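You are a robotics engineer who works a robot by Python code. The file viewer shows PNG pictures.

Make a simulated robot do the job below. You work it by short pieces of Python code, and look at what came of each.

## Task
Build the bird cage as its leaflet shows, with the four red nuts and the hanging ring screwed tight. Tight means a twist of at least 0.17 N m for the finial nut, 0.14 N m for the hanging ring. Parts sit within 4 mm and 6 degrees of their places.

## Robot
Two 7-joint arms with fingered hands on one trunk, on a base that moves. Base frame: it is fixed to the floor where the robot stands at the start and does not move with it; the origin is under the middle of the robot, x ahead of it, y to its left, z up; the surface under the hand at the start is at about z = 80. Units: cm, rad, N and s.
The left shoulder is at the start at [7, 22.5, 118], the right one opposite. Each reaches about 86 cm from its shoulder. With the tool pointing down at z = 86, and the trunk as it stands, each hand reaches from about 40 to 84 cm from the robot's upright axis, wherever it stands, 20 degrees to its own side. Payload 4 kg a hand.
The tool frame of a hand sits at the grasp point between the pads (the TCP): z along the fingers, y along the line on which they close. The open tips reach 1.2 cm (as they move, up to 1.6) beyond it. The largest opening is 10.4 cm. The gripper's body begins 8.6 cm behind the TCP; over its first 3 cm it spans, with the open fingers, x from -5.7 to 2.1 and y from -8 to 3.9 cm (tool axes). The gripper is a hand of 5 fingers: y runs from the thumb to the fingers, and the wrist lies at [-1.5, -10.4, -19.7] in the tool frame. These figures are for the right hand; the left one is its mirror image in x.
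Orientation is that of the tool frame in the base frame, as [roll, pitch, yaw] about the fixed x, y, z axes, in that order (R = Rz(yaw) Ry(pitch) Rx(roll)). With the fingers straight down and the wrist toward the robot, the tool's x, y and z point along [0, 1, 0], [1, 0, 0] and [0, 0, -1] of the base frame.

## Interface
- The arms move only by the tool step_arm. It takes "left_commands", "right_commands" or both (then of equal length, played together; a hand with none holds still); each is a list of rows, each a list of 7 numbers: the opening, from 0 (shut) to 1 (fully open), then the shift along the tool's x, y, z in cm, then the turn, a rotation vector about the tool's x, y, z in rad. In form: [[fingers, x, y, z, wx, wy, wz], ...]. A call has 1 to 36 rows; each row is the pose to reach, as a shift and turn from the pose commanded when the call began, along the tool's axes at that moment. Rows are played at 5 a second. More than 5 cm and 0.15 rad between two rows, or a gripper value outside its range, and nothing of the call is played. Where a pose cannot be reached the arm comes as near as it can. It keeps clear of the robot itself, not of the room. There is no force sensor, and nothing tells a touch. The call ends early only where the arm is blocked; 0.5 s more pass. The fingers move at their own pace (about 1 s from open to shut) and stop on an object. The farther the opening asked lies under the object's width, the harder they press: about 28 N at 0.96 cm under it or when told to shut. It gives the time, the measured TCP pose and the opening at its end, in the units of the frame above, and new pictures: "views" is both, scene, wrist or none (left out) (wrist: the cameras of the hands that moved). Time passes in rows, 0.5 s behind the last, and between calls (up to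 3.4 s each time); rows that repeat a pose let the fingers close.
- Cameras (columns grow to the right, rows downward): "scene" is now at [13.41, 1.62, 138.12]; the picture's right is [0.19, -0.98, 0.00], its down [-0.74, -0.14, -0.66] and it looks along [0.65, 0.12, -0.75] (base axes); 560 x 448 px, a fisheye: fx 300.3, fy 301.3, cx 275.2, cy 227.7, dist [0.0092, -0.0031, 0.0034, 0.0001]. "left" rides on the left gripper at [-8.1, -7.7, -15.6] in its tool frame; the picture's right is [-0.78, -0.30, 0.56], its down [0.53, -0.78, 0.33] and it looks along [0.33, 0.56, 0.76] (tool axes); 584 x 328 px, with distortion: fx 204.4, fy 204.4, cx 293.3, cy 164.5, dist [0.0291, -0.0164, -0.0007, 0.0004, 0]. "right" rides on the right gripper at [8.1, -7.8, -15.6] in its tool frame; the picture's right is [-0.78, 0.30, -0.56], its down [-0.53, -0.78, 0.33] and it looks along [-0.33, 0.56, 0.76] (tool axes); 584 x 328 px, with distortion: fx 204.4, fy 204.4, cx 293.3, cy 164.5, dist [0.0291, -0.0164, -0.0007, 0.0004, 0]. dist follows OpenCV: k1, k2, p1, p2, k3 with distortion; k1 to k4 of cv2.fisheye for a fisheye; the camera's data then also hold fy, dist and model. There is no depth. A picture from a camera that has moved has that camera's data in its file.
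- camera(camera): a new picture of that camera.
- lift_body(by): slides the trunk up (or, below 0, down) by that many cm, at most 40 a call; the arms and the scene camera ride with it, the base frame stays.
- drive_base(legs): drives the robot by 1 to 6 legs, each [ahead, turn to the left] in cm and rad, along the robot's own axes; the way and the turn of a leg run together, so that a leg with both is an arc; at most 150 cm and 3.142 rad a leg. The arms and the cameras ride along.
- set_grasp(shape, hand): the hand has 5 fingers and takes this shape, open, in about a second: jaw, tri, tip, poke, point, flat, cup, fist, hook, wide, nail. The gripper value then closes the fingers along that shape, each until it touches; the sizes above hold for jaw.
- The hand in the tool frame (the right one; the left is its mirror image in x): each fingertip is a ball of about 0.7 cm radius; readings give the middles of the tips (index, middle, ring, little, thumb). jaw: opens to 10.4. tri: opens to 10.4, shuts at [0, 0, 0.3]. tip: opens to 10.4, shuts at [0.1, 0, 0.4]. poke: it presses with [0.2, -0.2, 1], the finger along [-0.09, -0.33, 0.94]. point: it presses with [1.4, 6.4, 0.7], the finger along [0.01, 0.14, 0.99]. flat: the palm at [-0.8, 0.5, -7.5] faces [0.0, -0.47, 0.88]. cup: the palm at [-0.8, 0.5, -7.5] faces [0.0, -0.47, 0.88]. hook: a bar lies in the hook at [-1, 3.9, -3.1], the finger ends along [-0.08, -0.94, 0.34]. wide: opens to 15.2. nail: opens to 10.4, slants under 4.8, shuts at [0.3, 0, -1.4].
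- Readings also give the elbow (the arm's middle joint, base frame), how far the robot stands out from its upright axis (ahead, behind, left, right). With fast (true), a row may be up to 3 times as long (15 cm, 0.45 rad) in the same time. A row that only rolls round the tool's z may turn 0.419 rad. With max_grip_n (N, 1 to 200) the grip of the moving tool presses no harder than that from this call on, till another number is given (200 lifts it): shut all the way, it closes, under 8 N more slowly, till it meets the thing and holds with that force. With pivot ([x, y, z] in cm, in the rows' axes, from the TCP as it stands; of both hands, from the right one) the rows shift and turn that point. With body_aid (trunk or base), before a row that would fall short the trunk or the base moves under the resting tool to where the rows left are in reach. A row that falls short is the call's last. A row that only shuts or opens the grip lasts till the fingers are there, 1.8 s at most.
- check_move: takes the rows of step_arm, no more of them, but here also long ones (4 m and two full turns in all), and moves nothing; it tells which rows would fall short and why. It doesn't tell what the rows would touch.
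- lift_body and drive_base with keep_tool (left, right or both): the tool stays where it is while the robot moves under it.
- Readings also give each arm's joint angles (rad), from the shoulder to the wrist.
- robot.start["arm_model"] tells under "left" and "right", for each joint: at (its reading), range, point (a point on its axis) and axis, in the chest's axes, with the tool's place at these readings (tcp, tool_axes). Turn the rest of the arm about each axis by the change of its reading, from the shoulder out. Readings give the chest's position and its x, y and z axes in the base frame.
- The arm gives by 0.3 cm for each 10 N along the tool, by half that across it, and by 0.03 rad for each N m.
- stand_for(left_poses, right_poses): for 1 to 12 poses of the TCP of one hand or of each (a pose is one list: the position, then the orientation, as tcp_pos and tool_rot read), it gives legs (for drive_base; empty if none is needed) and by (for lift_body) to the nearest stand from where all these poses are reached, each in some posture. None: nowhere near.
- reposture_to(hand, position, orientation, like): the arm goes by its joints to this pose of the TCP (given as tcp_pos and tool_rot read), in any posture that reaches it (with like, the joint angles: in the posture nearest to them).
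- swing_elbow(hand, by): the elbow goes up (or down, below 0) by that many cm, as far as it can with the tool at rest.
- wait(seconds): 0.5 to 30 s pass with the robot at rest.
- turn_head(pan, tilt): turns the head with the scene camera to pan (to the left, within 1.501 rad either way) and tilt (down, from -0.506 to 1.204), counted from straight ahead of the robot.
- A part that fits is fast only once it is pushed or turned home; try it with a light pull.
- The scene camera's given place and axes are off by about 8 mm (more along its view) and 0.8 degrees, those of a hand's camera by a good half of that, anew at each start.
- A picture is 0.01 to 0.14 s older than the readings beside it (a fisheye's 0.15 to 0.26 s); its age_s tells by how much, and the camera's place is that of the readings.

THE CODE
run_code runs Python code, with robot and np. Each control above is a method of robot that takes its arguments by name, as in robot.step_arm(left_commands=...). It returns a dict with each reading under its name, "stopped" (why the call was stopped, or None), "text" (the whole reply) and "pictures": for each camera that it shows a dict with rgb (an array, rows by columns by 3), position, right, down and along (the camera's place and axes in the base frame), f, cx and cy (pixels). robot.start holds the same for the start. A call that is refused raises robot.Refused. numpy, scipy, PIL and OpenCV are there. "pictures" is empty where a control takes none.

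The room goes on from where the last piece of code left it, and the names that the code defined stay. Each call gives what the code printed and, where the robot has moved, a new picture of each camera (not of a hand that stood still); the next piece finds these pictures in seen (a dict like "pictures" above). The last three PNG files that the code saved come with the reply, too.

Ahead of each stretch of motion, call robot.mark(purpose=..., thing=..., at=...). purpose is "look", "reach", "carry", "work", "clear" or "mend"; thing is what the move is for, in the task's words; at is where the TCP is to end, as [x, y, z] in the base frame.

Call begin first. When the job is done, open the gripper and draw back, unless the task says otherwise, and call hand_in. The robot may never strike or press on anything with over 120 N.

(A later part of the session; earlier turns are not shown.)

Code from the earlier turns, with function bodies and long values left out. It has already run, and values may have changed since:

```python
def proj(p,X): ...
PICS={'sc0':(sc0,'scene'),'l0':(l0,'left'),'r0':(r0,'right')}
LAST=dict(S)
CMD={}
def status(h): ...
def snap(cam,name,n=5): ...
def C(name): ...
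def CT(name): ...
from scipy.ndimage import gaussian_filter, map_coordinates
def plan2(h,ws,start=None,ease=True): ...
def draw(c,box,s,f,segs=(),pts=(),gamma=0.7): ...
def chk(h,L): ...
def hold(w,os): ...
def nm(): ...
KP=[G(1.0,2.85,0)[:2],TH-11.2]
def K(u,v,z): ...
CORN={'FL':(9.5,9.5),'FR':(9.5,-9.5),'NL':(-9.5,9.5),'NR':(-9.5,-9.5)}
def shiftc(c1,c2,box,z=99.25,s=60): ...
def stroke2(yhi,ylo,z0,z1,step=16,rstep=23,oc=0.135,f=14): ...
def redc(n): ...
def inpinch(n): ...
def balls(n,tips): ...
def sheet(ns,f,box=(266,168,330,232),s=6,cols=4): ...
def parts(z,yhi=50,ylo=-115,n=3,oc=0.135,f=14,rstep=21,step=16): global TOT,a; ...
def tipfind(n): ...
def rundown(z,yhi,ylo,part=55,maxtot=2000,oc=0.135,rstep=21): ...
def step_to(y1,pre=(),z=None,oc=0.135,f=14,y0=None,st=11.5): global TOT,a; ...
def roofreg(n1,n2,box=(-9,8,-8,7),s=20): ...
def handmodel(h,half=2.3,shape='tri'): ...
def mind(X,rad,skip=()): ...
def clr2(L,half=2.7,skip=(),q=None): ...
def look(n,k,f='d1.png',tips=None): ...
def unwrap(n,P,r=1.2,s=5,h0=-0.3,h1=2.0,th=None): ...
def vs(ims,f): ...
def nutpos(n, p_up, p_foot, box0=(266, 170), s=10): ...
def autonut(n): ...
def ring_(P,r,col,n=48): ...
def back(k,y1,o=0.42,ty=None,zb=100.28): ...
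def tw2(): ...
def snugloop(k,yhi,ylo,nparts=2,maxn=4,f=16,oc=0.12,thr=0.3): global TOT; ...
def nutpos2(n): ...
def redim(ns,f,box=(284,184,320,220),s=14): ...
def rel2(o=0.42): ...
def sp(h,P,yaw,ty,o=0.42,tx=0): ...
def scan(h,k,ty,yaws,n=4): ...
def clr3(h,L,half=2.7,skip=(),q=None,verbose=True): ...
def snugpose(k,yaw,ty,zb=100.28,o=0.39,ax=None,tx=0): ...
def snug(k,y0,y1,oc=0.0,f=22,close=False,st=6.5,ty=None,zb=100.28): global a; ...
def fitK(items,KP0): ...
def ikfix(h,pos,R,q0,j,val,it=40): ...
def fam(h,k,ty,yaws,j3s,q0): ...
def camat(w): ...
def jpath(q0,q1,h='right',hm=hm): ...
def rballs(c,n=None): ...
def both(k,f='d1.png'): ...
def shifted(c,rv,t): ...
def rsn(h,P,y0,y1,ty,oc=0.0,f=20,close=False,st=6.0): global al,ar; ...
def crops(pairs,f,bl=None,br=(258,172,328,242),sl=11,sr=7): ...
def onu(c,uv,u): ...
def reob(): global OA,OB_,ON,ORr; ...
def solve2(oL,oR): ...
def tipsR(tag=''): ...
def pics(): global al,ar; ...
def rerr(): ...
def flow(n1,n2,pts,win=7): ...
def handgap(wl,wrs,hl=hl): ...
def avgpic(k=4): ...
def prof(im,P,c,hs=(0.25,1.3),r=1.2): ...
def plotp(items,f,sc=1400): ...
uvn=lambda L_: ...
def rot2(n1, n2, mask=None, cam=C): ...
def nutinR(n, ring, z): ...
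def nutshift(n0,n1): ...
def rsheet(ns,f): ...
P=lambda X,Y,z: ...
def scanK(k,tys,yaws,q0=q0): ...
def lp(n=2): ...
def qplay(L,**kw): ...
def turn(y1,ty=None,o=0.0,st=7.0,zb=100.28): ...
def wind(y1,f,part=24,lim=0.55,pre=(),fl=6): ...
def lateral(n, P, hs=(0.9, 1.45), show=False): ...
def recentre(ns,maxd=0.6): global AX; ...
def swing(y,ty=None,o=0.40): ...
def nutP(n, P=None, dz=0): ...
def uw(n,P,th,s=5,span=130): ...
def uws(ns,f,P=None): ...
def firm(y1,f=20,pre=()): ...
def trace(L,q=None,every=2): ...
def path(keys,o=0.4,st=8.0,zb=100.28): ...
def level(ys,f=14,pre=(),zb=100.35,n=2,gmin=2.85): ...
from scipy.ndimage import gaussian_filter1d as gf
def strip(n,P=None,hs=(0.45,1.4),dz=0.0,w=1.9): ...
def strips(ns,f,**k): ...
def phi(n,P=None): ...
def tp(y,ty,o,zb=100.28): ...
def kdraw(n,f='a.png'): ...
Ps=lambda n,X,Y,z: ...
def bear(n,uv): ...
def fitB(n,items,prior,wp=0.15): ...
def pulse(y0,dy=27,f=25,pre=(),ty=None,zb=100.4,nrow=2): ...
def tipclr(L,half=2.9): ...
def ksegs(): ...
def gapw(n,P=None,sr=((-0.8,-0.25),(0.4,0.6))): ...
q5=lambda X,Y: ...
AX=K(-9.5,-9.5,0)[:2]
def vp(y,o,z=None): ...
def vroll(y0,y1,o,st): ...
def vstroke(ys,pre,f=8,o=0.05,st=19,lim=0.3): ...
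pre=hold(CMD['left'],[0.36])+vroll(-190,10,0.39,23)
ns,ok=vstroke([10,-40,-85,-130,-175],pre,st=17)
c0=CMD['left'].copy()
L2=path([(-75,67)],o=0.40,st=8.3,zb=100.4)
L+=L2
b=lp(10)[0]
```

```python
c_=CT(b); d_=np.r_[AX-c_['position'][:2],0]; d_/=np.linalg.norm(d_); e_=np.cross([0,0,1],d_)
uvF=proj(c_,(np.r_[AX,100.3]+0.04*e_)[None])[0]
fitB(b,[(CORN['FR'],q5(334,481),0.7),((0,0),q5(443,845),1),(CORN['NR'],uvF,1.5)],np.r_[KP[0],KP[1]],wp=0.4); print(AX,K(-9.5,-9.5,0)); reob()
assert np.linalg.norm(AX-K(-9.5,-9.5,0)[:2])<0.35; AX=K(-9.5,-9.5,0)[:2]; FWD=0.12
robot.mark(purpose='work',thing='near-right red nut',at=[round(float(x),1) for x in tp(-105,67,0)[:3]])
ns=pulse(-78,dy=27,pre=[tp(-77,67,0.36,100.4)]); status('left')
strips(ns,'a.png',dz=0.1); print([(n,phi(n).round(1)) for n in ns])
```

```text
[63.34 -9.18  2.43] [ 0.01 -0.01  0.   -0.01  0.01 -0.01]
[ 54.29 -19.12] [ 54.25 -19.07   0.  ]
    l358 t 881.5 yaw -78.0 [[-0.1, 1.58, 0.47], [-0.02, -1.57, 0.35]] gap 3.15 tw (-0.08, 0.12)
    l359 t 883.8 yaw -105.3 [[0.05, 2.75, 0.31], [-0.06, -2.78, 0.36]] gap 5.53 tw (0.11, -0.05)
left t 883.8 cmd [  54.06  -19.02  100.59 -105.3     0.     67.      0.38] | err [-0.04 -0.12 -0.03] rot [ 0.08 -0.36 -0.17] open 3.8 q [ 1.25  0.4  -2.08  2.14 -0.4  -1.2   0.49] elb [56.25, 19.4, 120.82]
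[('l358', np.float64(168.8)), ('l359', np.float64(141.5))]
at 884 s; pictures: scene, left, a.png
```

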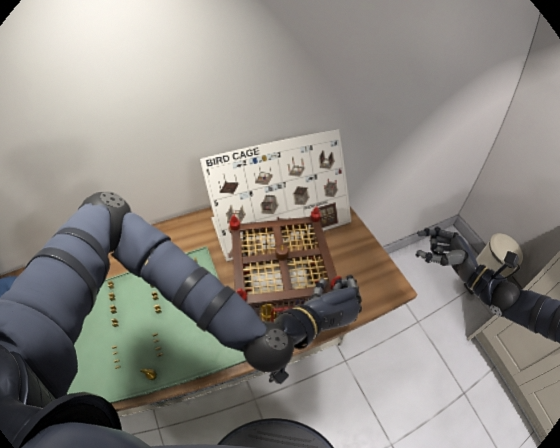

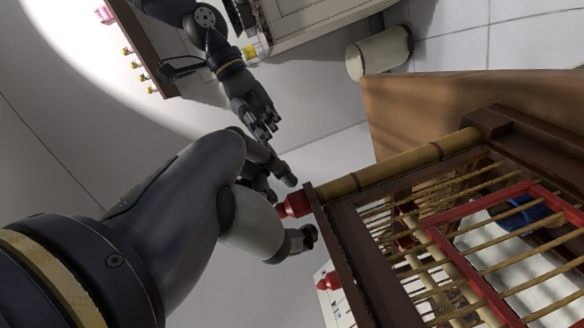

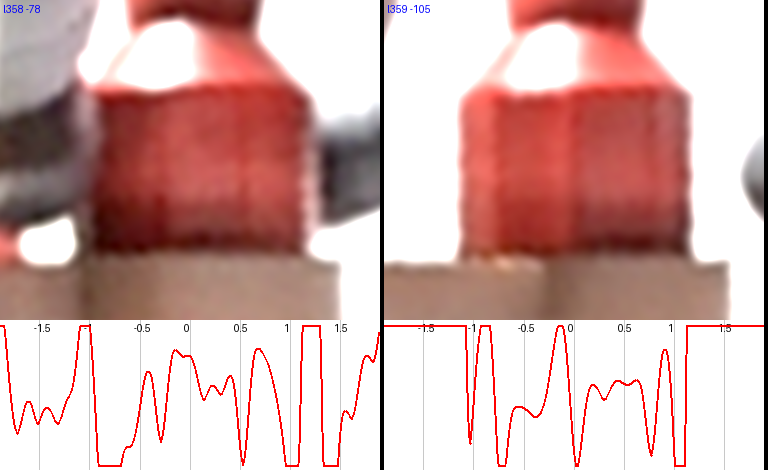

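```python
robot.mark(purpose='work',thing='near-right red nut',at=[round(float(x),1) for x in tp(-117,67,0)[:3]])
ns=pulse(-90.5,dy=27,pre=turn(-91.5,o=0.36,st=8.3,zb=100.4)); status('left')
strips(ns,'a.png',dz=0.1); print([(n,phi(n).round(1)) for n in ns])
```

```text
l360 t 886.2 yaw -90.5 [[-0.1, 1.71, 0.28], [0.0, -1.73, 0.38]] gap 3.44 tw (-0.1, -0.1)
    l361 t 888.5 yaw -117.8 [[0.01, 2.7, 0.41], [-0.01, -2.8, 0.26]] gap 5.5 tw (0.02, 0.15)
left t 888.5 cmd [  54.08  -18.98  100.59 -117.8     0.     67.      0.38] | err [ 0.1  -0.07 -0.14] rot [ 0.19  0.05 -0.04] open 4.15 q [ 1.32  0.51 -2.13  2.14 -0.51 -0.89  0.53] elb [56.63, 22.86, 123.25]
[('l360', np.float64(156.3)), ('l361', np.float64(129.0))]
at 889 s; pictures: scene, left, a.png
```

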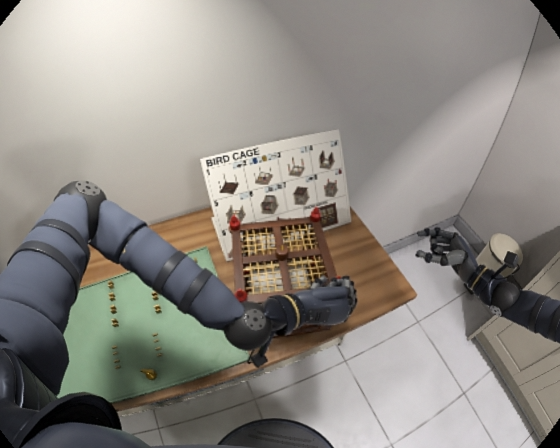

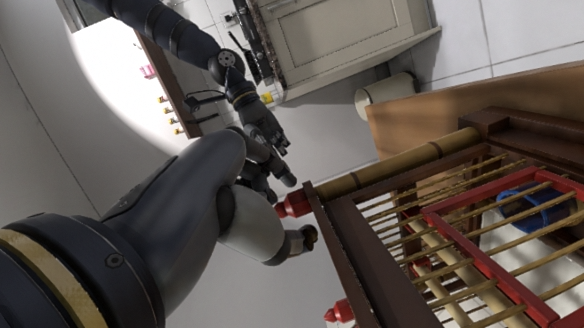

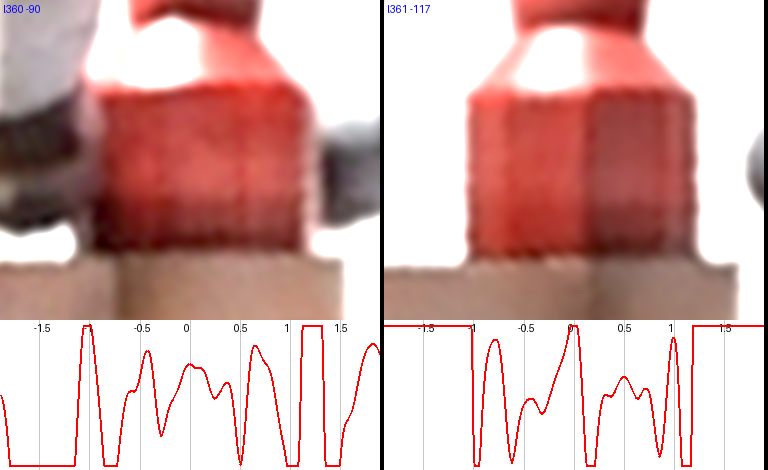

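```python
L=[tp(y,67,0,100.4) for y in (-101,-110,-119,-128)]; clr3('left',L)
robot.mark(purpose='work',thing='near-right red nut',at=[round(float(x),1) for x in L[-1][:3]])
ns=pulse(-100.7,dy=27,pre=turn(-101.7,o=0.36,st=8.3,zb=100.4)); status('left')
strips(ns,'a.png',dz=0.1); print([(n,phi(n).round(1)) for n in ns])
```

```text
worst (1.15, 'roof_4', 2, [0.0, -3.9, -2.2]) margin 0.36 ikerr 0.0 j6 [-1.3 -1.1 -0.8 -0.5] dq 0.26 wrist-sh 34 q [ 1.22  0.65 -1.97  2.1  -0.55 -0.54  0.41] elb [ 55.  28. 121.]
    l362 t 890.7 yaw -100.7 [[-0.01, 1.6, 0.41], [0.05, -1.67, 0.29]] gap 3.27 tw (-0.06, 0.12)
    l363 t 893.0 yaw -128.0 [[0.01, 2.71, 0.42], [-0.05, -2.77, 0.3]] gap 5.48 tw (0.06, 0.12)
left t 893.0 cmd [  54.1   -18.96  100.59 -128.      0.     67.      0.38] | err [-0.03 -0.18 -0.11] rot [0.22 0.07 0.14] open 3.94 q [ 1.38  0.58 -2.15  2.11 -0.64 -0.63  0.62] elb [56.54, 25.21, 124.71]
[('l362', np.float64(146.1)), ('l363', np.float64(118.8))]
at 893 s; pictures: scene, left, a.png
```

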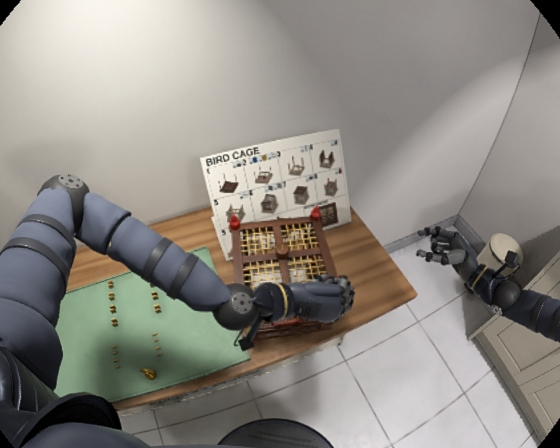

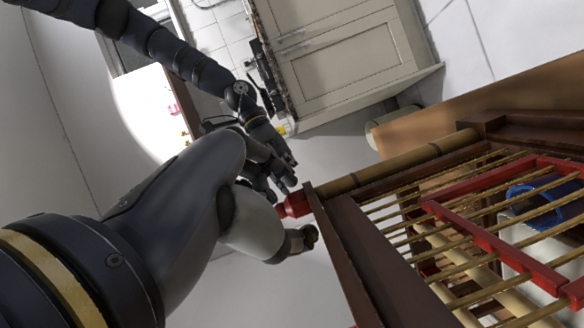

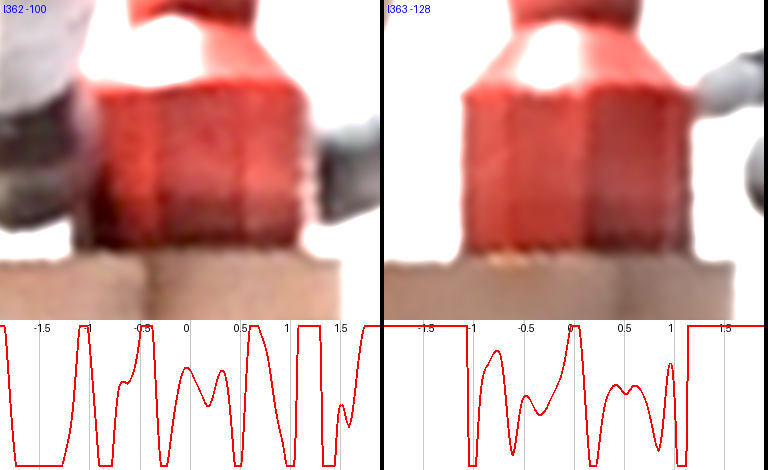

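```python
def edges(n,P=None,dz=0.1,hs=(0.45,1.4)):
    # centre (silhouette) and facet phase of a nut in an open-hand side view
    P=AX if P is None else P
    c=CT(n); d=np.r_[P[:2],0]-np.r_[c['position'][:2],0]; D=np.linalg.norm(d); d/=D; e=np.cross([0,0,1],d)
    ss=np.arange(-2.4,2.4,0.01); H=np.arange(hs[0],hs[1],0.02); Sg,Hg=np.meshgrid(ss,H); X=np.r_[P[:2],99.35+dz]-Sg.ravel()[:,None]*e+Hg.ravel()[:,None]*np.array([0,0,1.]); uv=proj(c,X)
    im=np.stack([map_coordinates(c['rgb'][...,k].astype(float),[uv[:,1],uv[:,0]],order=3) for k in range(3)],-1).reshape(Sg.shape+(3,)).mean(0)
    red=(im[:,0]-0.5*(im[:,1]+im[:,2]))/(im.sum(1)+10); i0=gf(red,60).argmax(); m=np.median(red[i0-50:i0+50])
    hi=i0+np.argmax(red[i0:]<0.4*m); lo=i0-np.argmax(red[:i0+1][::-1]<0.4*m); s0=(ss[lo]+ss[hi])/2
    g=im.sum(1); g=np.log(g); hp=gf(g,2)-gf(g,9); best=[]
    for lam in np.arange(-18,18,0.5):
        t=np.radians(lam+36*np.array([-1,0,1])); t=t[np.abs(t)<np.radians(44)]; x=s0+1.22*np.sin(t)/(1-1.22*np.cos(t)/D); best.append((np.interp(x,ss,hp).mean(),lam))
    lam=min(best)[1]; ph=np.degrees(np.arctan2(-d[1],-d[0]))%360-np.degrees(s0/D)
    return dict(s=round(float(s0),2),w=round(float(ss[hi]-ss[lo]),2),lam=float(lam),V=round(float((ph+lam)%36),1),e=e[:2].round(2).tolist())
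for n in ('l357','l359','l361','l363'): print(n,edges(n))
robot.mark(purpose='work',thing='near-right red nut',at=[round(float(x),1) for x in tp(-103,67,0)[:3]])
ns=pulse(-72.5,dy=31,f=28,pre=turn(-73.5,o=0.38,st=8.3,zb=100.4)); status('left')
strips(ns,'a.png',dz=0.1); print(edges(ns[-1]))
```

```text
l357 {'s': -0.04, 'w': 2.32, 'lam': -16.0, 'V': 12.1, 'e': [0.14, 0.99]}
l359 {'s': -0.0, 'w': 2.26, 'lam': 1.0, 'V': 34.5, 'e': [0.62, 0.78]}
l361 {'s': 0.06, 'w': 2.26, 'lam': 4.0, 'V': 24.9, 'e': [0.78, 0.63]}
l363 {'s': 0.01, 'w': 2.26, 'lam': 8.0, 'V': 18.8, 'e': [0.88, 0.48]}
    l364 t 896.0 yaw -72.5 [[-0.17, 1.7, 0.4], [0.02, -1.77, 0.2]] gap 3.48 tw (-0.19, 0.2)
    l365 t 898.3 yaw -103.8 [[-0.04, 2.73, 0.41], [0.01, -2.8, 0.31]] gap 5.53 tw (-0.05, 0.1)
left t 898.3 cmd [  54.06  -19.03  100.59 -103.8     0.     67.      0.38] | err [-0.09 -0.06 -0.23] rot [ 0.2  -0.09 -0.13] open 4.05 q [ 1.24  0.38 -2.07  2.14 -0.38 -1.24  0.48] elb [56.35, 18.91, 120.47]
{'s': 0.35, 'w': 2.34, 'lam': -17.0, 'V': 17.0, 'e': [0.6, 0.8]}
at 898 s; pictures: scene, left, a.png
```

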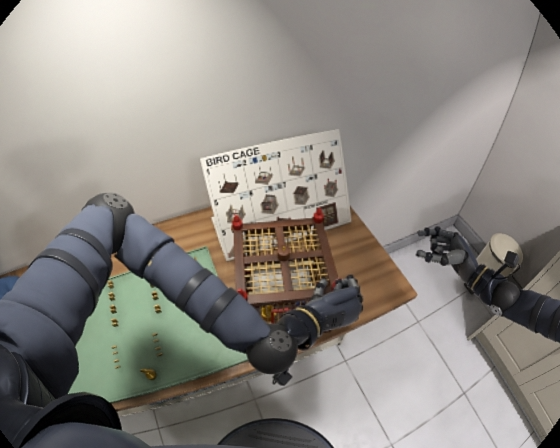

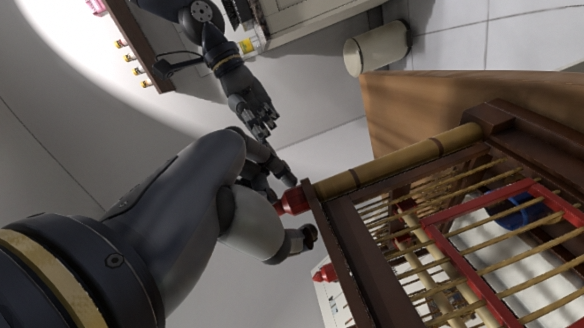

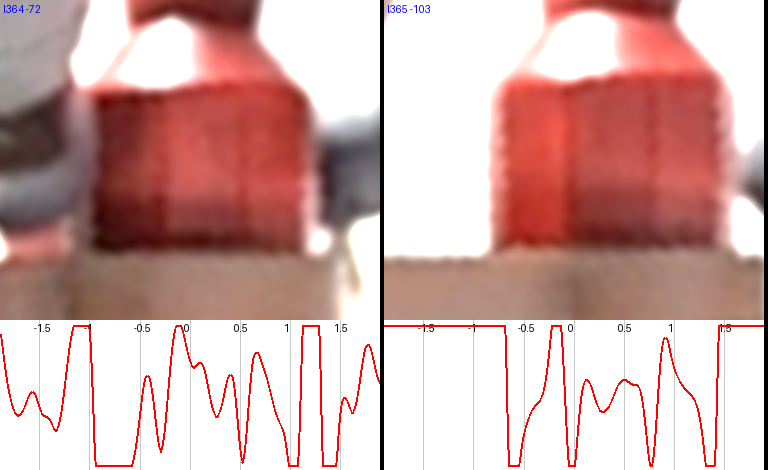

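```python
s_='s'+nm(); snap('scene',s_); kdraw(s_,'a.png')
b=lp(8)[0]; draw(CT(b),(230,130,480,328),5,'b.png',ksegs(),(),gamma=0.7)
q0=np.array(LAST['left_joint angles'])
scanK('FR',[55,62,70],range(-70,5,10),q0)
```

```text
l367 t 898.3 yaw -103.8 [[-0.04, 2.73, 0.41], [0.01, -2.8, 0.31]] gap 5.53 tw (-0.05, 0.1)
FR 55 -70:-0.7nutNR m0.72 j6 -1.2 | -60:-1.4nutNR m0.61 j6 -1.4 | -50:1.4nutNR m0.50 j6 -1.5 | -40:1.5roof_1 m0.38 j6 -1.6 | -30:1.5roof_1 m0.26 j6 -1.7 | -20:1.5roof_0 m0.15 j6 -1.7 | -10:1.6roof_0 m0.01 j6 -1.7 ERR | 0:1.9roof_0 m0.01 j6 -1.6 ERR
FR 62 -70:-0.8nutNR m0.69 j6 -1.3 | -60:-1.5nutNR m0.58 j6 -1.4 | -50:1.3roof_2 m0.45 j6 -1.5 | -40:1.2roof_1 m0.32 j6 -1.6 | -30:1.3roof_0 m0.19 j6 -1.7 | -20:1.2roof_0 m0.07 j6 -1.7 | -10:1.4roof_0 m0.01 j6 -1.6 ERR | 0:1.7roof_0 m0.09 j6 -1.8 ERR
FR 70 -70:-1.7roof_2 m0.67 j6 -1.3 | -60:-1.5discNR m0.54 j6 -1.4 | -50:0.9roof_2 m0.39 j6 -1.5 | -40:0.9roof_1 m0.26 j6 -1.6 | -30:0.9roof_0 m0.13 j6 -1.6 | -20:0.9roof_0 m0.01 j6 -1.7 ERR | -10:1.1roof_0 m0.01 j6 -1.6 ERR | 0:1.5roof_0 m0.01 j6 -1.8 ERR
at 898 s; pictures: a.png, b.png
```

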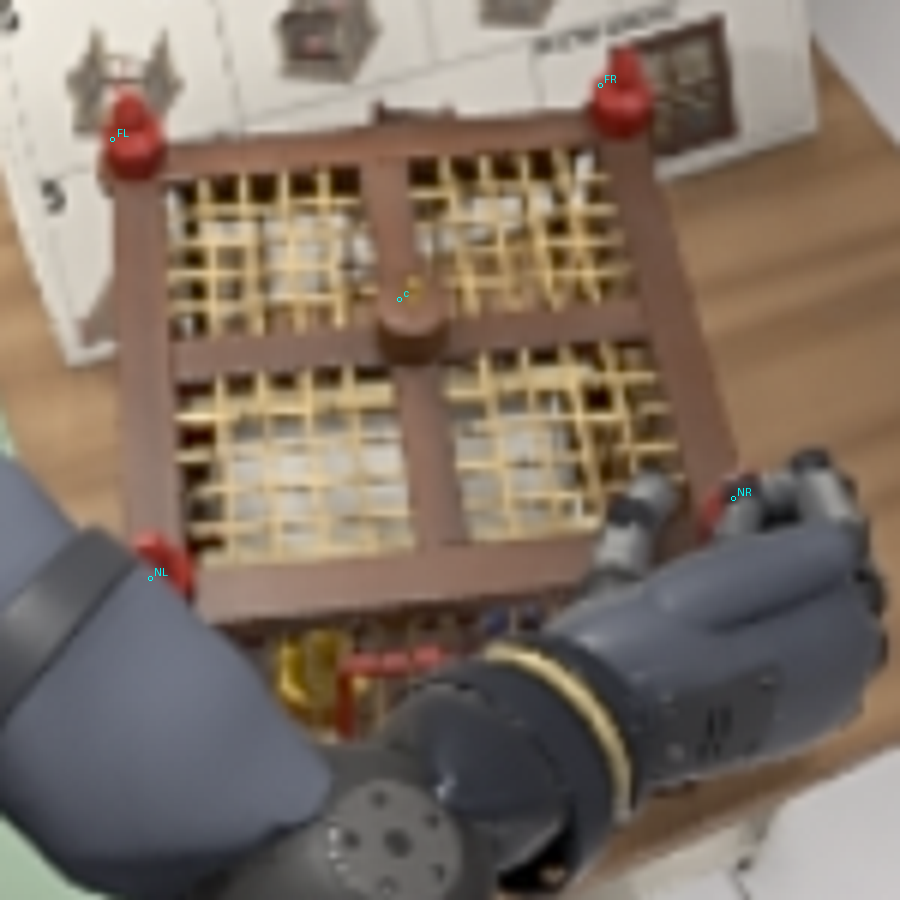

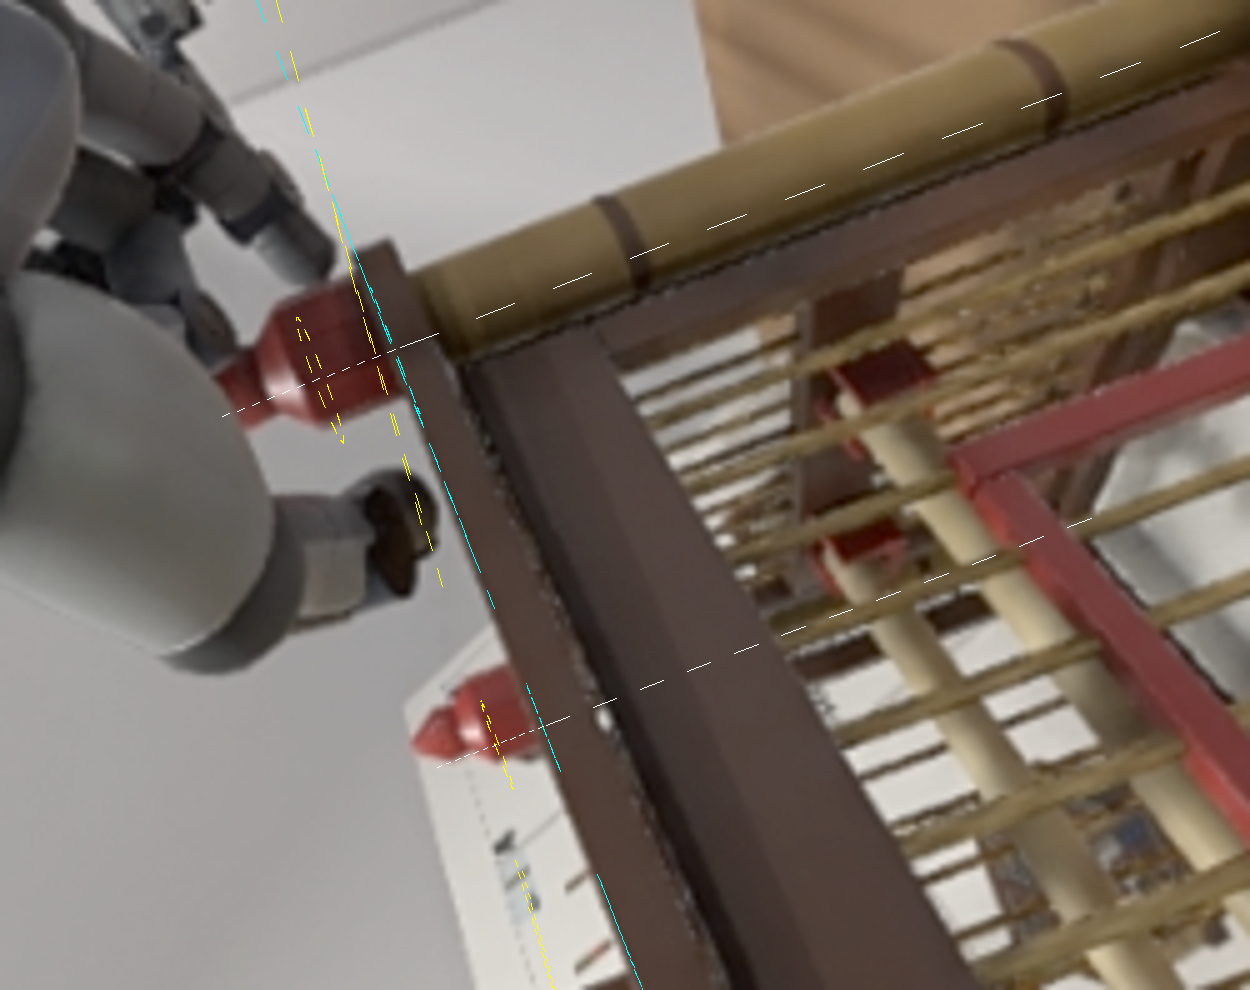

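```python
fitK([(CORN['FL'],Ps(s_,134,153,100.9),1),(CORN['FR'],Ps(s_,623,110,100.9),1),((0,0),Ps(s_,412,318,101.35),1)],[63,-9.3,1]); 
Kn=[np.array(KP[0]),KP[1]]
fitK([(CORN['FL'],Ps('s344',116,152,100.9),1),(CORN['FR'],Ps('s344',602,98,100.9),1),((0,0),Ps('s344',399,309,101.35),1)],[63,-9.3,2])
off=np.r_[63.35,-9.19,2.5]-np.r_[KP[0],KP[1]]; print(off); pri=np.r_[Kn[0],Kn[1]]+off; print(pri)
E=edges(b); c_=CT(b); uvF=proj(c_,np.r_[AX-E['s']*np.array(E['e']),100.3][None])[0]
fitB(b,[(CORN['FR'],q5(412,742),0.7),(CORN['NR'],uvF,1.5)],pri,wp=0.6); reob(); print({k:K(*CORN[k],0)[:2].round(2).tolist() for k in CORN})
PF=np.array([73.45,-17.85]); print(edges('l295',PF,dz=0,hs=(0.2,0.9)),edges('l291',PF,dz=0,hs=(0.2,0.9))); strips(['l295','l291'],'a.png',P=PF,hs=(0.2,0.9))
CT0=CT
def CT(n): return CT0(n) if PICS[n][1]=='left' else C(n)
strips(['r278','r282','r288','r292','r296'],'b.png',P=np.array([72.8,-20.3]),hs=(0.2,1.0),w=1.9)
```

```text
[62.31 -9.54  0.47] [ 0.1   0.12  0.06 -0.07 -0.16 -0.05]
[62.84 -9.14  2.28] [ 0.1   0.1   0.05 -0.05 -0.15 -0.06]
[ 0.51 -0.05  0.22]
[62.83 -9.59  0.69]
[62.96 -9.44  0.27] [ 0.02 -0.06  0.08  0.09 -0.05]
{'FL': [72.42, 0.1], 'FR': [72.51, -18.9], 'NL': [53.42, 0.01], 'NR': [53.51, -18.99]}
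{'s': -0.04, 'w': 2.76, 'lam': -4.0, 'V': 22.7, 'e': [0.71, 0.7]} {'s': -0.05, 'w': 2.77, 'lam': -4.0, 'V': 22.7, 'e': [0.71, 0.7]}
at 898 s; pictures: a.png, b.png
```

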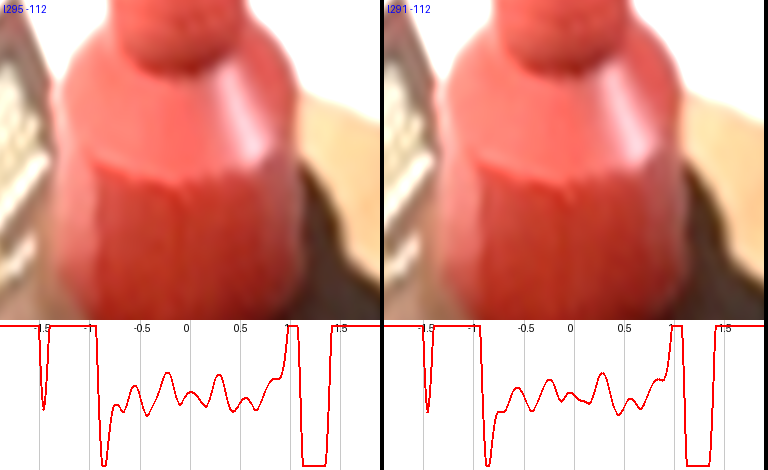

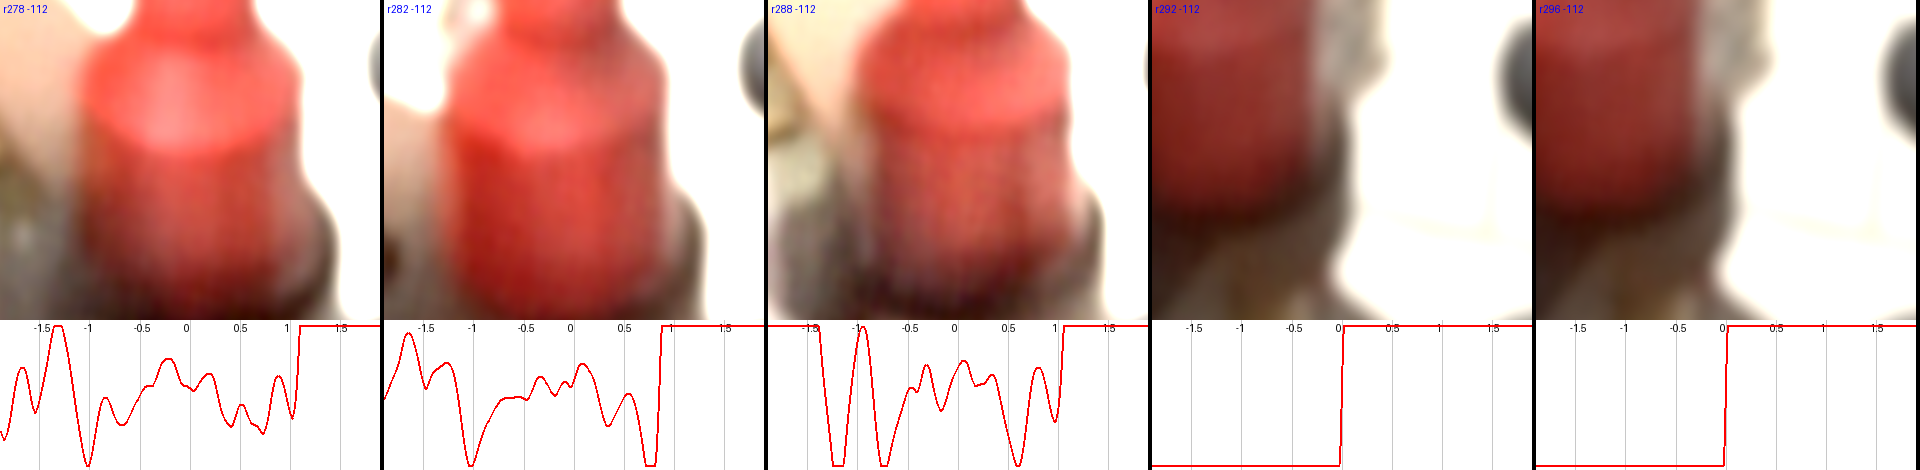

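```python
AX=K(9.5,-9.5,0)[:2]; TY=60; FWD=0.08
w1=tp(-25,TY,0.42,100.4)
L=plan2('left',[dict(d=[0,0,5.5],o=0.42,yaw=-98,ty=60,v=2.5),dict(p=[63,-21,108],yaw=-60,ty=56,v=4,w=8),dict(p=w1[:3]+[0,0,5.5],yaw=-28,ty=TY,v=4,w=8),dict(p=w1[:3],yaw=-25,v=2)])
print(tipclr(L),len(L)); qe=trace(L,every=1); chk('left',L)
_=trace([tp(y,TY,0,100.4) for y in (-30,-38,-46,-50,-52,-54,-56)],q=qe,every=1)
```

```text
['1.1nutNR', '2.3nutNR', '3.4nutNR', '4.3nutNR', '5.4nutNR', '6.6nutNR', '7.5roof_', '6.6nutFR', '4.5nutFR', '3.0nutFR', '2.4nutFR', '1.7nutFR', '0.9nutFR', '0.5roof_'] 14
[-101.   -0.   64.] [ 1.2   0.42 -1.91  2.2  -0.25 -1.26  0.36] dq 0.16 mg 0.32 e 0.00 clr 2.1 nutNR elb [ 56.  20. 119.]
[-97.  -0.  61.] [ 1.16  0.41 -1.78  2.22 -0.13 -1.33  0.28] dq 0.13 mg 0.29 e 0.00 clr 3.3 nutNR elb [ 55.  20. 119.]
[-92.  -0.  59.] [ 1.12  0.37 -1.68  2.2  -0.07 -1.42  0.24] dq 0.11 mg 0.32 e 0.00 clr 4.3 nutNR elb [ 55.  19. 118.]
[-84.  -1.  59.] [ 1.08  0.3  -1.6   2.12 -0.05 -1.53  0.23] dq 0.10 mg 0.39 e 0.00 clr 4.5 nutNR elb [ 54.  17. 116.]
[-76.  -1.  58.] [ 1.05  0.23 -1.52  2.03 -0.05 -1.62  0.23] dq 0.09 mg 0.39 e 0.00 clr 5.1 nutNR elb [ 54.  15. 115.]
[-68.  -0.  57.] [ 1.04  0.16 -1.46  1.92 -0.06 -1.7   0.23] dq 0.11 mg 0.31 e 0.00 clr 5.8 nutNR elb [ 53.  12. 115.]
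[-61.  -0.  56.] [ 1.03  0.09 -1.41  1.8  -0.08 -1.76  0.24] dq 0.12 mg 0.25 e 0.00 clr 6.6 nutNR elb [ 53.  10. 115.]
[-53.   0.  57.] [ 1.02  0.04 -1.37  1.66 -0.12 -1.8   0.26] dq 0.14 mg 0.21 e 0.00 clr 7.2 nutNR elb [ 52.   8. 114.]
[-46.   1.  58.] [ 1.02 -0.02 -1.33  1.51 -0.17 -1.82  0.27] dq 0.15 mg 0.19 e 0.00 clr 6.8 nutFR elb [ 51.   7. 114.]
[-38.   0.  59.] [ 1.02 -0.08 -1.29  1.33 -0.21 -1.83  0.3 ] dq 0.18 mg 0.18 e 0.00 clr 5.2 nutFR elb [ 51.   5. 115.]
[-31.   0.  60.] [ 1.03 -0.15 -1.25  1.16 -0.25 -1.82  0.33] dq 0.18 mg 0.19 e 0.00 clr 4.2 nutFR elb [ 50.   3. 115.]
[-27.   0.  60.] [ 1.02 -0.19 -1.24  1.02 -0.28 -1.79  0.37] dq 0.13 mg 0.21 e 0.00 clr 3.3 nutFR elb [ 49.   2. 115.]
[-26.   0.  60.] [ 1.   -0.22 -1.24  0.96 -0.3  -1.76  0.41] dq 0.07 mg 0.19 e 0.00 clr 2.4 nutFR elb [ 48.   1. 115.]
[-25.   0.  60.] [ 0.98 -0.24 -1.24  0.88 -0.31 -1.73  0.45] dq 0.08 mg 0.16 e 0.00 clr 1.4 roof_0 elb [ 48.   0. 114.]
every row is in reach
left fingertips at the last pose, as now bent (base frame): [[75.0, -20.0, 100.4], [70.5, -22.5, 103.6], [70.3, -22.1, 105.5], [70.0, -22.1, 106.8], [70.0, -17.8, 100.4]]
[-30.   0.  60.] [ 0.95 -0.18 -1.25  1.   -0.32 -1.7   0.4 ] dq 0.13 mg 0.22 e 0.00 clr 1.5 roof_0 elb [ 48.   2. 113.]
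[-38.   0.  60.] [ 0.92 -0.09 -1.26  1.17 -0.33 -1.65  0.33] dq 0.17 mg 0.31 e 0.00 clr 1.4 roof_1 elb [ 49.   5. 112.]
[-46.   0.  60.] [ 0.89 -0.   -1.27  1.32 -0.32 -1.57  0.26] dq 0.14 mg 0.40 e 0.00 clr 1.5 roof_1 elb [ 49.   8. 111.]
[-50.   0.  60.] [ 0.87  0.04 -1.26  1.38 -0.33 -1.52  0.22] dq 0.06 mg 0.44 e 0.00 clr 1.5 roof_2 elb [ 49.   9. 110.]
[-52.   0.  60.] [ 0.85  0.05 -1.24  1.41 -0.33 -1.49  0.19] dq 0.03 mg 0.46 e 0.00 clr 1.4 nutNR elb [ 49.  10. 110.]
[-54.   0.  60.] [ 0.84  0.07 -1.23  1.44 -0.33 -1.46  0.17] dq 0.03 mg 0.47 e 0.00 clr 0.7 nutNR elb [ 49.  11. 110.]
[-56.   0.  60.] [ 0.83  0.09 -1.22  1.46 -0.33 -1.43  0.14] dq 0.03 mg 0.49 e 0.00 clr 0.1 nutNR elb [ 49.  11. 109.]
at 898 s; pictures: scene
```

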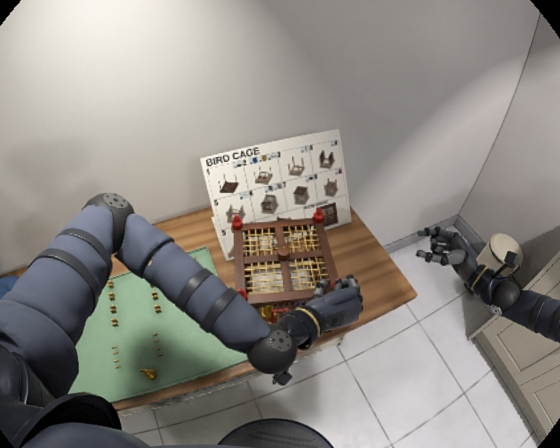

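```python
robot.mark(purpose='reach',thing='far-right red nut',at=[round(float(x),1) for x in w1[:3]])
qplay(L); b=lp(10)[0]; status('left'); strips([b],'a.png',dz=0.1); print(edges(b))
draw(CT(b),(230,130,480,328),5,'b.png',ksegs(),(),gamma=0.7)
```

```text
l368 t 901.6 yaw -25.0 [[-0.02, 2.97, 0.35], [0.01, -2.95, 0.28]] gap 5.92 tw (-0.03, 0.07)
left t 901.6 cmd [ 72.42 -19.09 100.62 -25.     0.    60.     0.42] | err [ 0.07 -0.2  -0.08] rot [ 0.27 -0.08 -0.41] open 4.38 q [ 1.19 -0.22 -1.66  0.88  0.18 -1.74  0.67] elb [50.62, 0.02, 119.31]
{'s': 0.11, 'w': 2.28, 'lam': -17.5, 'V': 24.1, 'e': [-0.67, 0.74]}
at 902 s; pictures: scene, left, a.png, b.png
```

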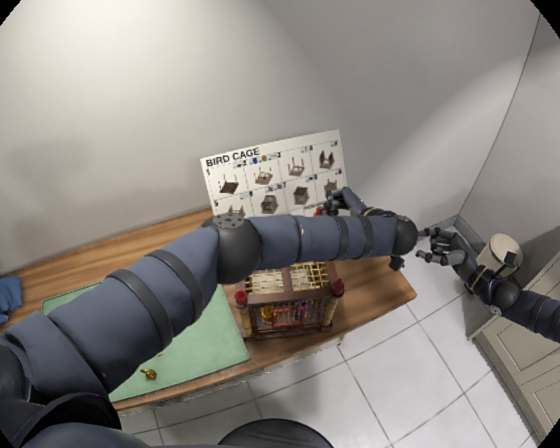

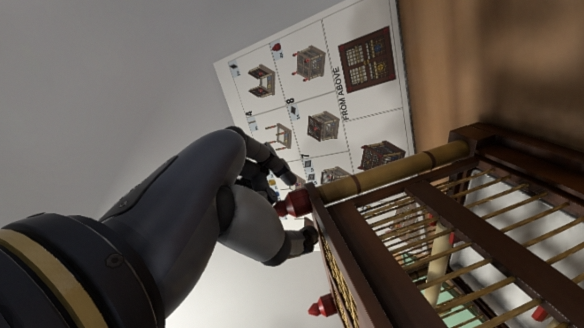

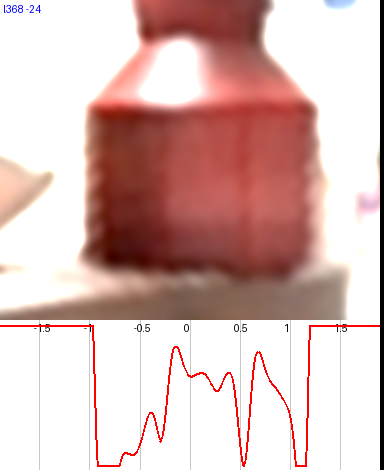

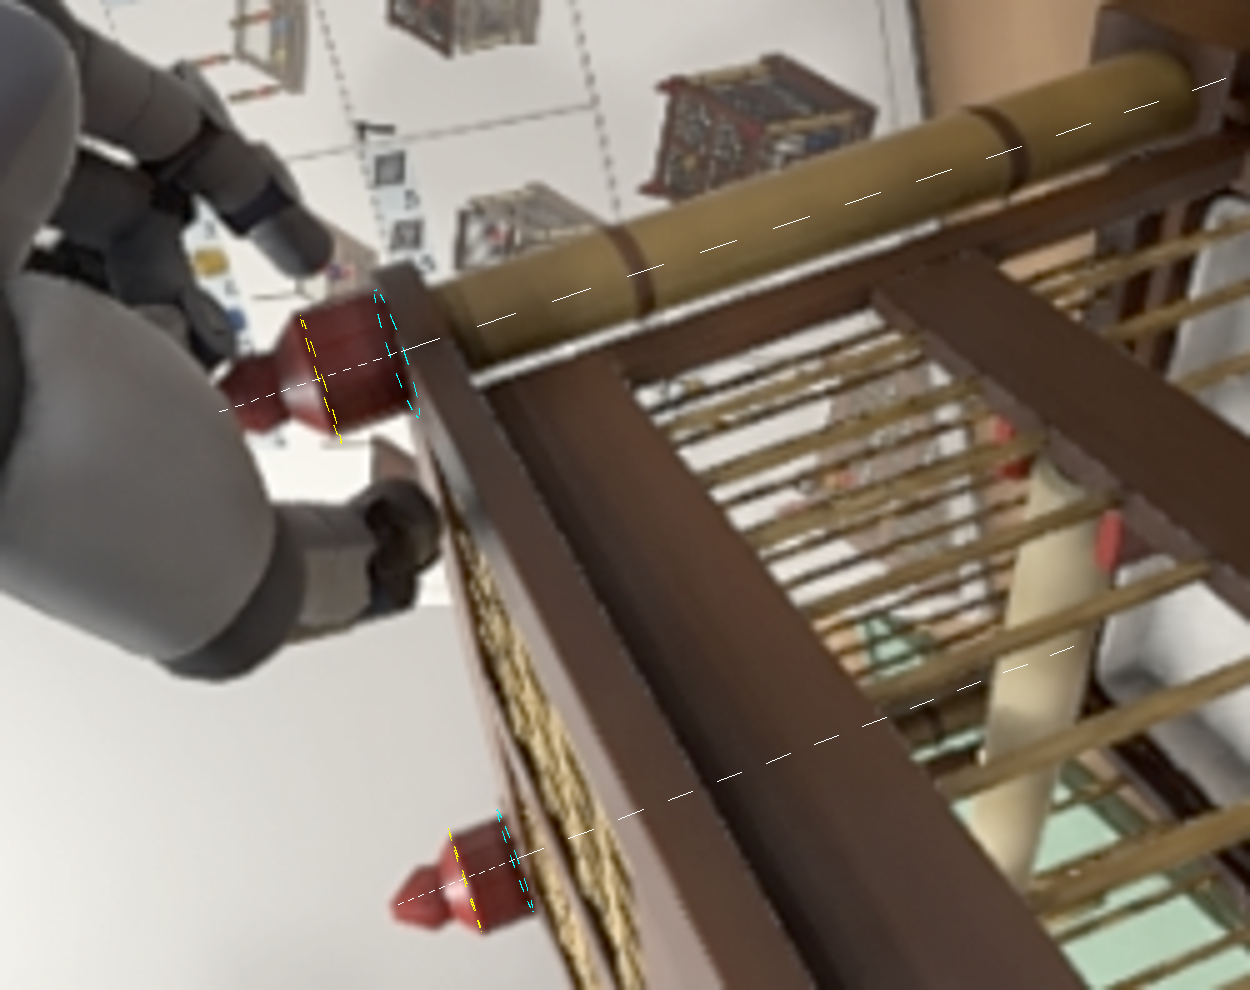

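```python
E=edges(b); c_=CT(b); uvF=proj(c_,np.r_[AX-E['s']*np.array(E['e']),100.3][None])[0]
fitB(b,[(CORN['FL'],q5(391,911),0.8),(CORN['FR'],uvF,1.5)],np.r_[KP[0],KP[1]],wp=0.6); reob(); print(AX,K(9.5,-9.5,0)); AX=K(9.5,-9.5,0)[:2]
clr3('left',[tp(y,TY,0,100.4) for y in (-30,-45,-53.3)])
robot.mark(purpose='work',thing='far-right red nut',at=[round(float(x),1) for x in tp(-53,TY,0)[:3]])
ns=pulse(-25.5,dy=27.5,f=25,pre=[tp(-25.2,TY,0.36,100.4)]); status('left')
strips(ns,'a.png',dz=0.1); print(edges(ns[-1]))
```

```text
[62.99 -9.53  0.7 ] [-0.04  0.04  0.02 -0.05  0.05]
[ 72.51 -18.9 ] [ 72.61 -18.92   0.  ]
worst (0.82, 'nutNR', 2, [-8.6, -8.4, -16.6]) margin 0.25 ikerr 0.0 j6 [-1.7 -1.6 -1.5] dq 0.29 wrist-sh 51 q [ 1.2   0.1  -1.71  1.43  0.06 -1.52  0.55] elb [ 55.  10. 119.]
    l369 t 903.6 yaw -25.5 [[-0.04, 1.75, 0.32], [0.07, -1.69, 0.34]] gap 3.44 tw (-0.11, -0.02)
    l370 t 905.9 yaw -53.3 [[0.03, 2.73, 0.44], [-0.03, -2.78, 0.32]] gap 5.51 tw (0.06, 0.12)
left t 905.9 cmd [ 72.44 -19.04 100.62 -53.3    0.    60.     0.38] | err [ 0.01 -0.08 -0.07] rot [ 0.14 -0.02 -0.14] open 3.89 q [ 1.2   0.1  -1.71  1.42  0.06 -1.52  0.55] elb [54.73, 9.67, 119.01]
{'s': 0.42, 'w': 2.33, 'lam': 10.5, 'V': 22.8, 'e': [-0.23, 0.97]}
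at 906 s; pictures: scene, left, a.png
```

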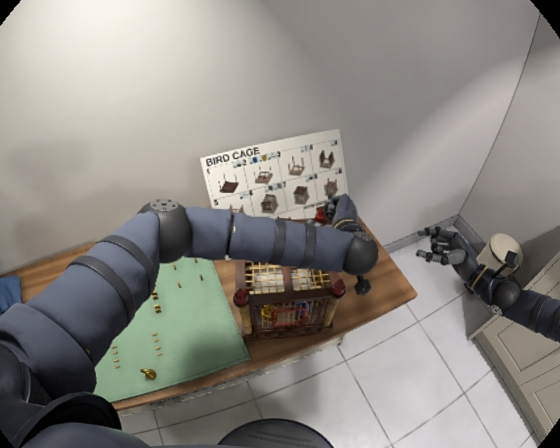

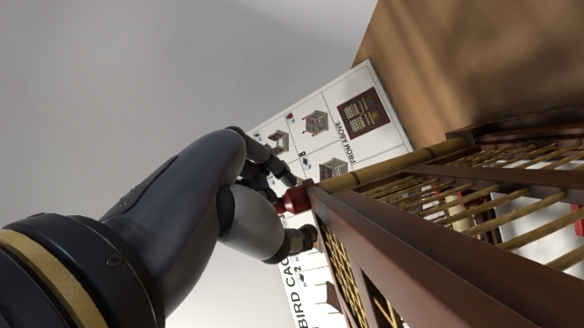

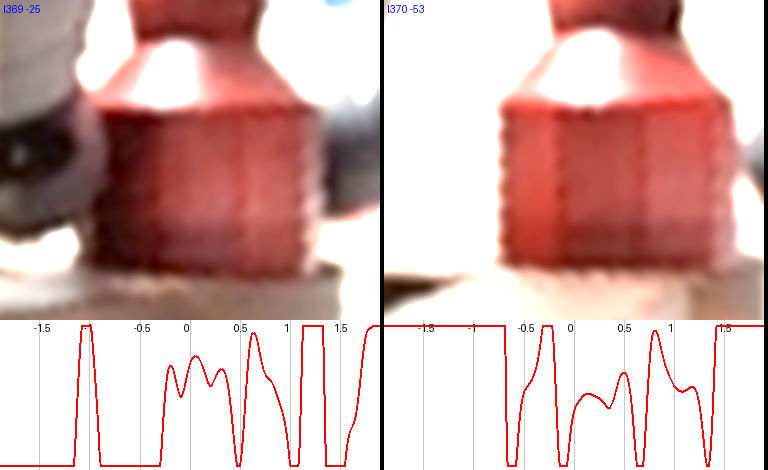

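```python
s_='s'+nm(); snap('scene',s_); kdraw(s_,'c.png')
E1=edges('l370'); AX0=AX.copy(); AX=AX+0.85*np.array([-0.66,-0.75]); print(edges('l370'))
FWD=0
robot.mark(purpose='reach',thing='far-right red nut',at=[round(float(x),1) for x in tp(-27,TY,0)[:3]])
L=turn(-27,o=0.42,st=8.3,zb=100.4); clr3('left',L); qplay(L); b=lp(10)[0]; status('left'); print(edges(b),edges('l370'))
draw(CT(b),(230,130,480,328),5,'b.png',ksegs(),(),gamma=0.7); strips(['l370',b],'a.png',dz=0.1)
```

```text
{'s': -0.09, 'w': 2.25, 'lam': 11.5, 'V': 23.8, 'e': [-0.21, 0.98]}
worst (1.43, 'roof_0', 2, [0.0, -3.9, -2.2]) margin 0.19 ikerr 0.0 j6 [-1.6 -1.7 -1.7 -1.7] dq 0.16 wrist-sh 53 q [ 1.13 -0.21 -1.55  0.91  0.05 -1.75  0.6 ] elb [ 50.   0. 118.]
    l372 t 907.9 yaw -27.0 [[-0.07, 2.96, 0.44], [-0.03, -2.88, 0.36]] gap 5.84 tw (-0.04, 0.08)
left t 907.9 cmd [ 71.92 -19.81 100.62 -27.     0.    60.     0.42] | err [ 0.06 -0.01 -0.08] rot [-0.02 -0.01 -0.06] open 4.24 q [ 1.15 -0.22 -1.59  0.9   0.09 -1.74  0.62] elb [50.23, 0.29, 118.6]
{'s': 0.07, 'w': 2.24, 'lam': -17.0, 'V': 22.8, 'e': [-0.64, 0.77]} {'s': -0.09, 'w': 2.25, 'lam': 11.5, 'V': 23.8, 'e': [-0.21, 0.98]}
at 908 s; pictures: scene, left, c.png, b.png, a.png
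```

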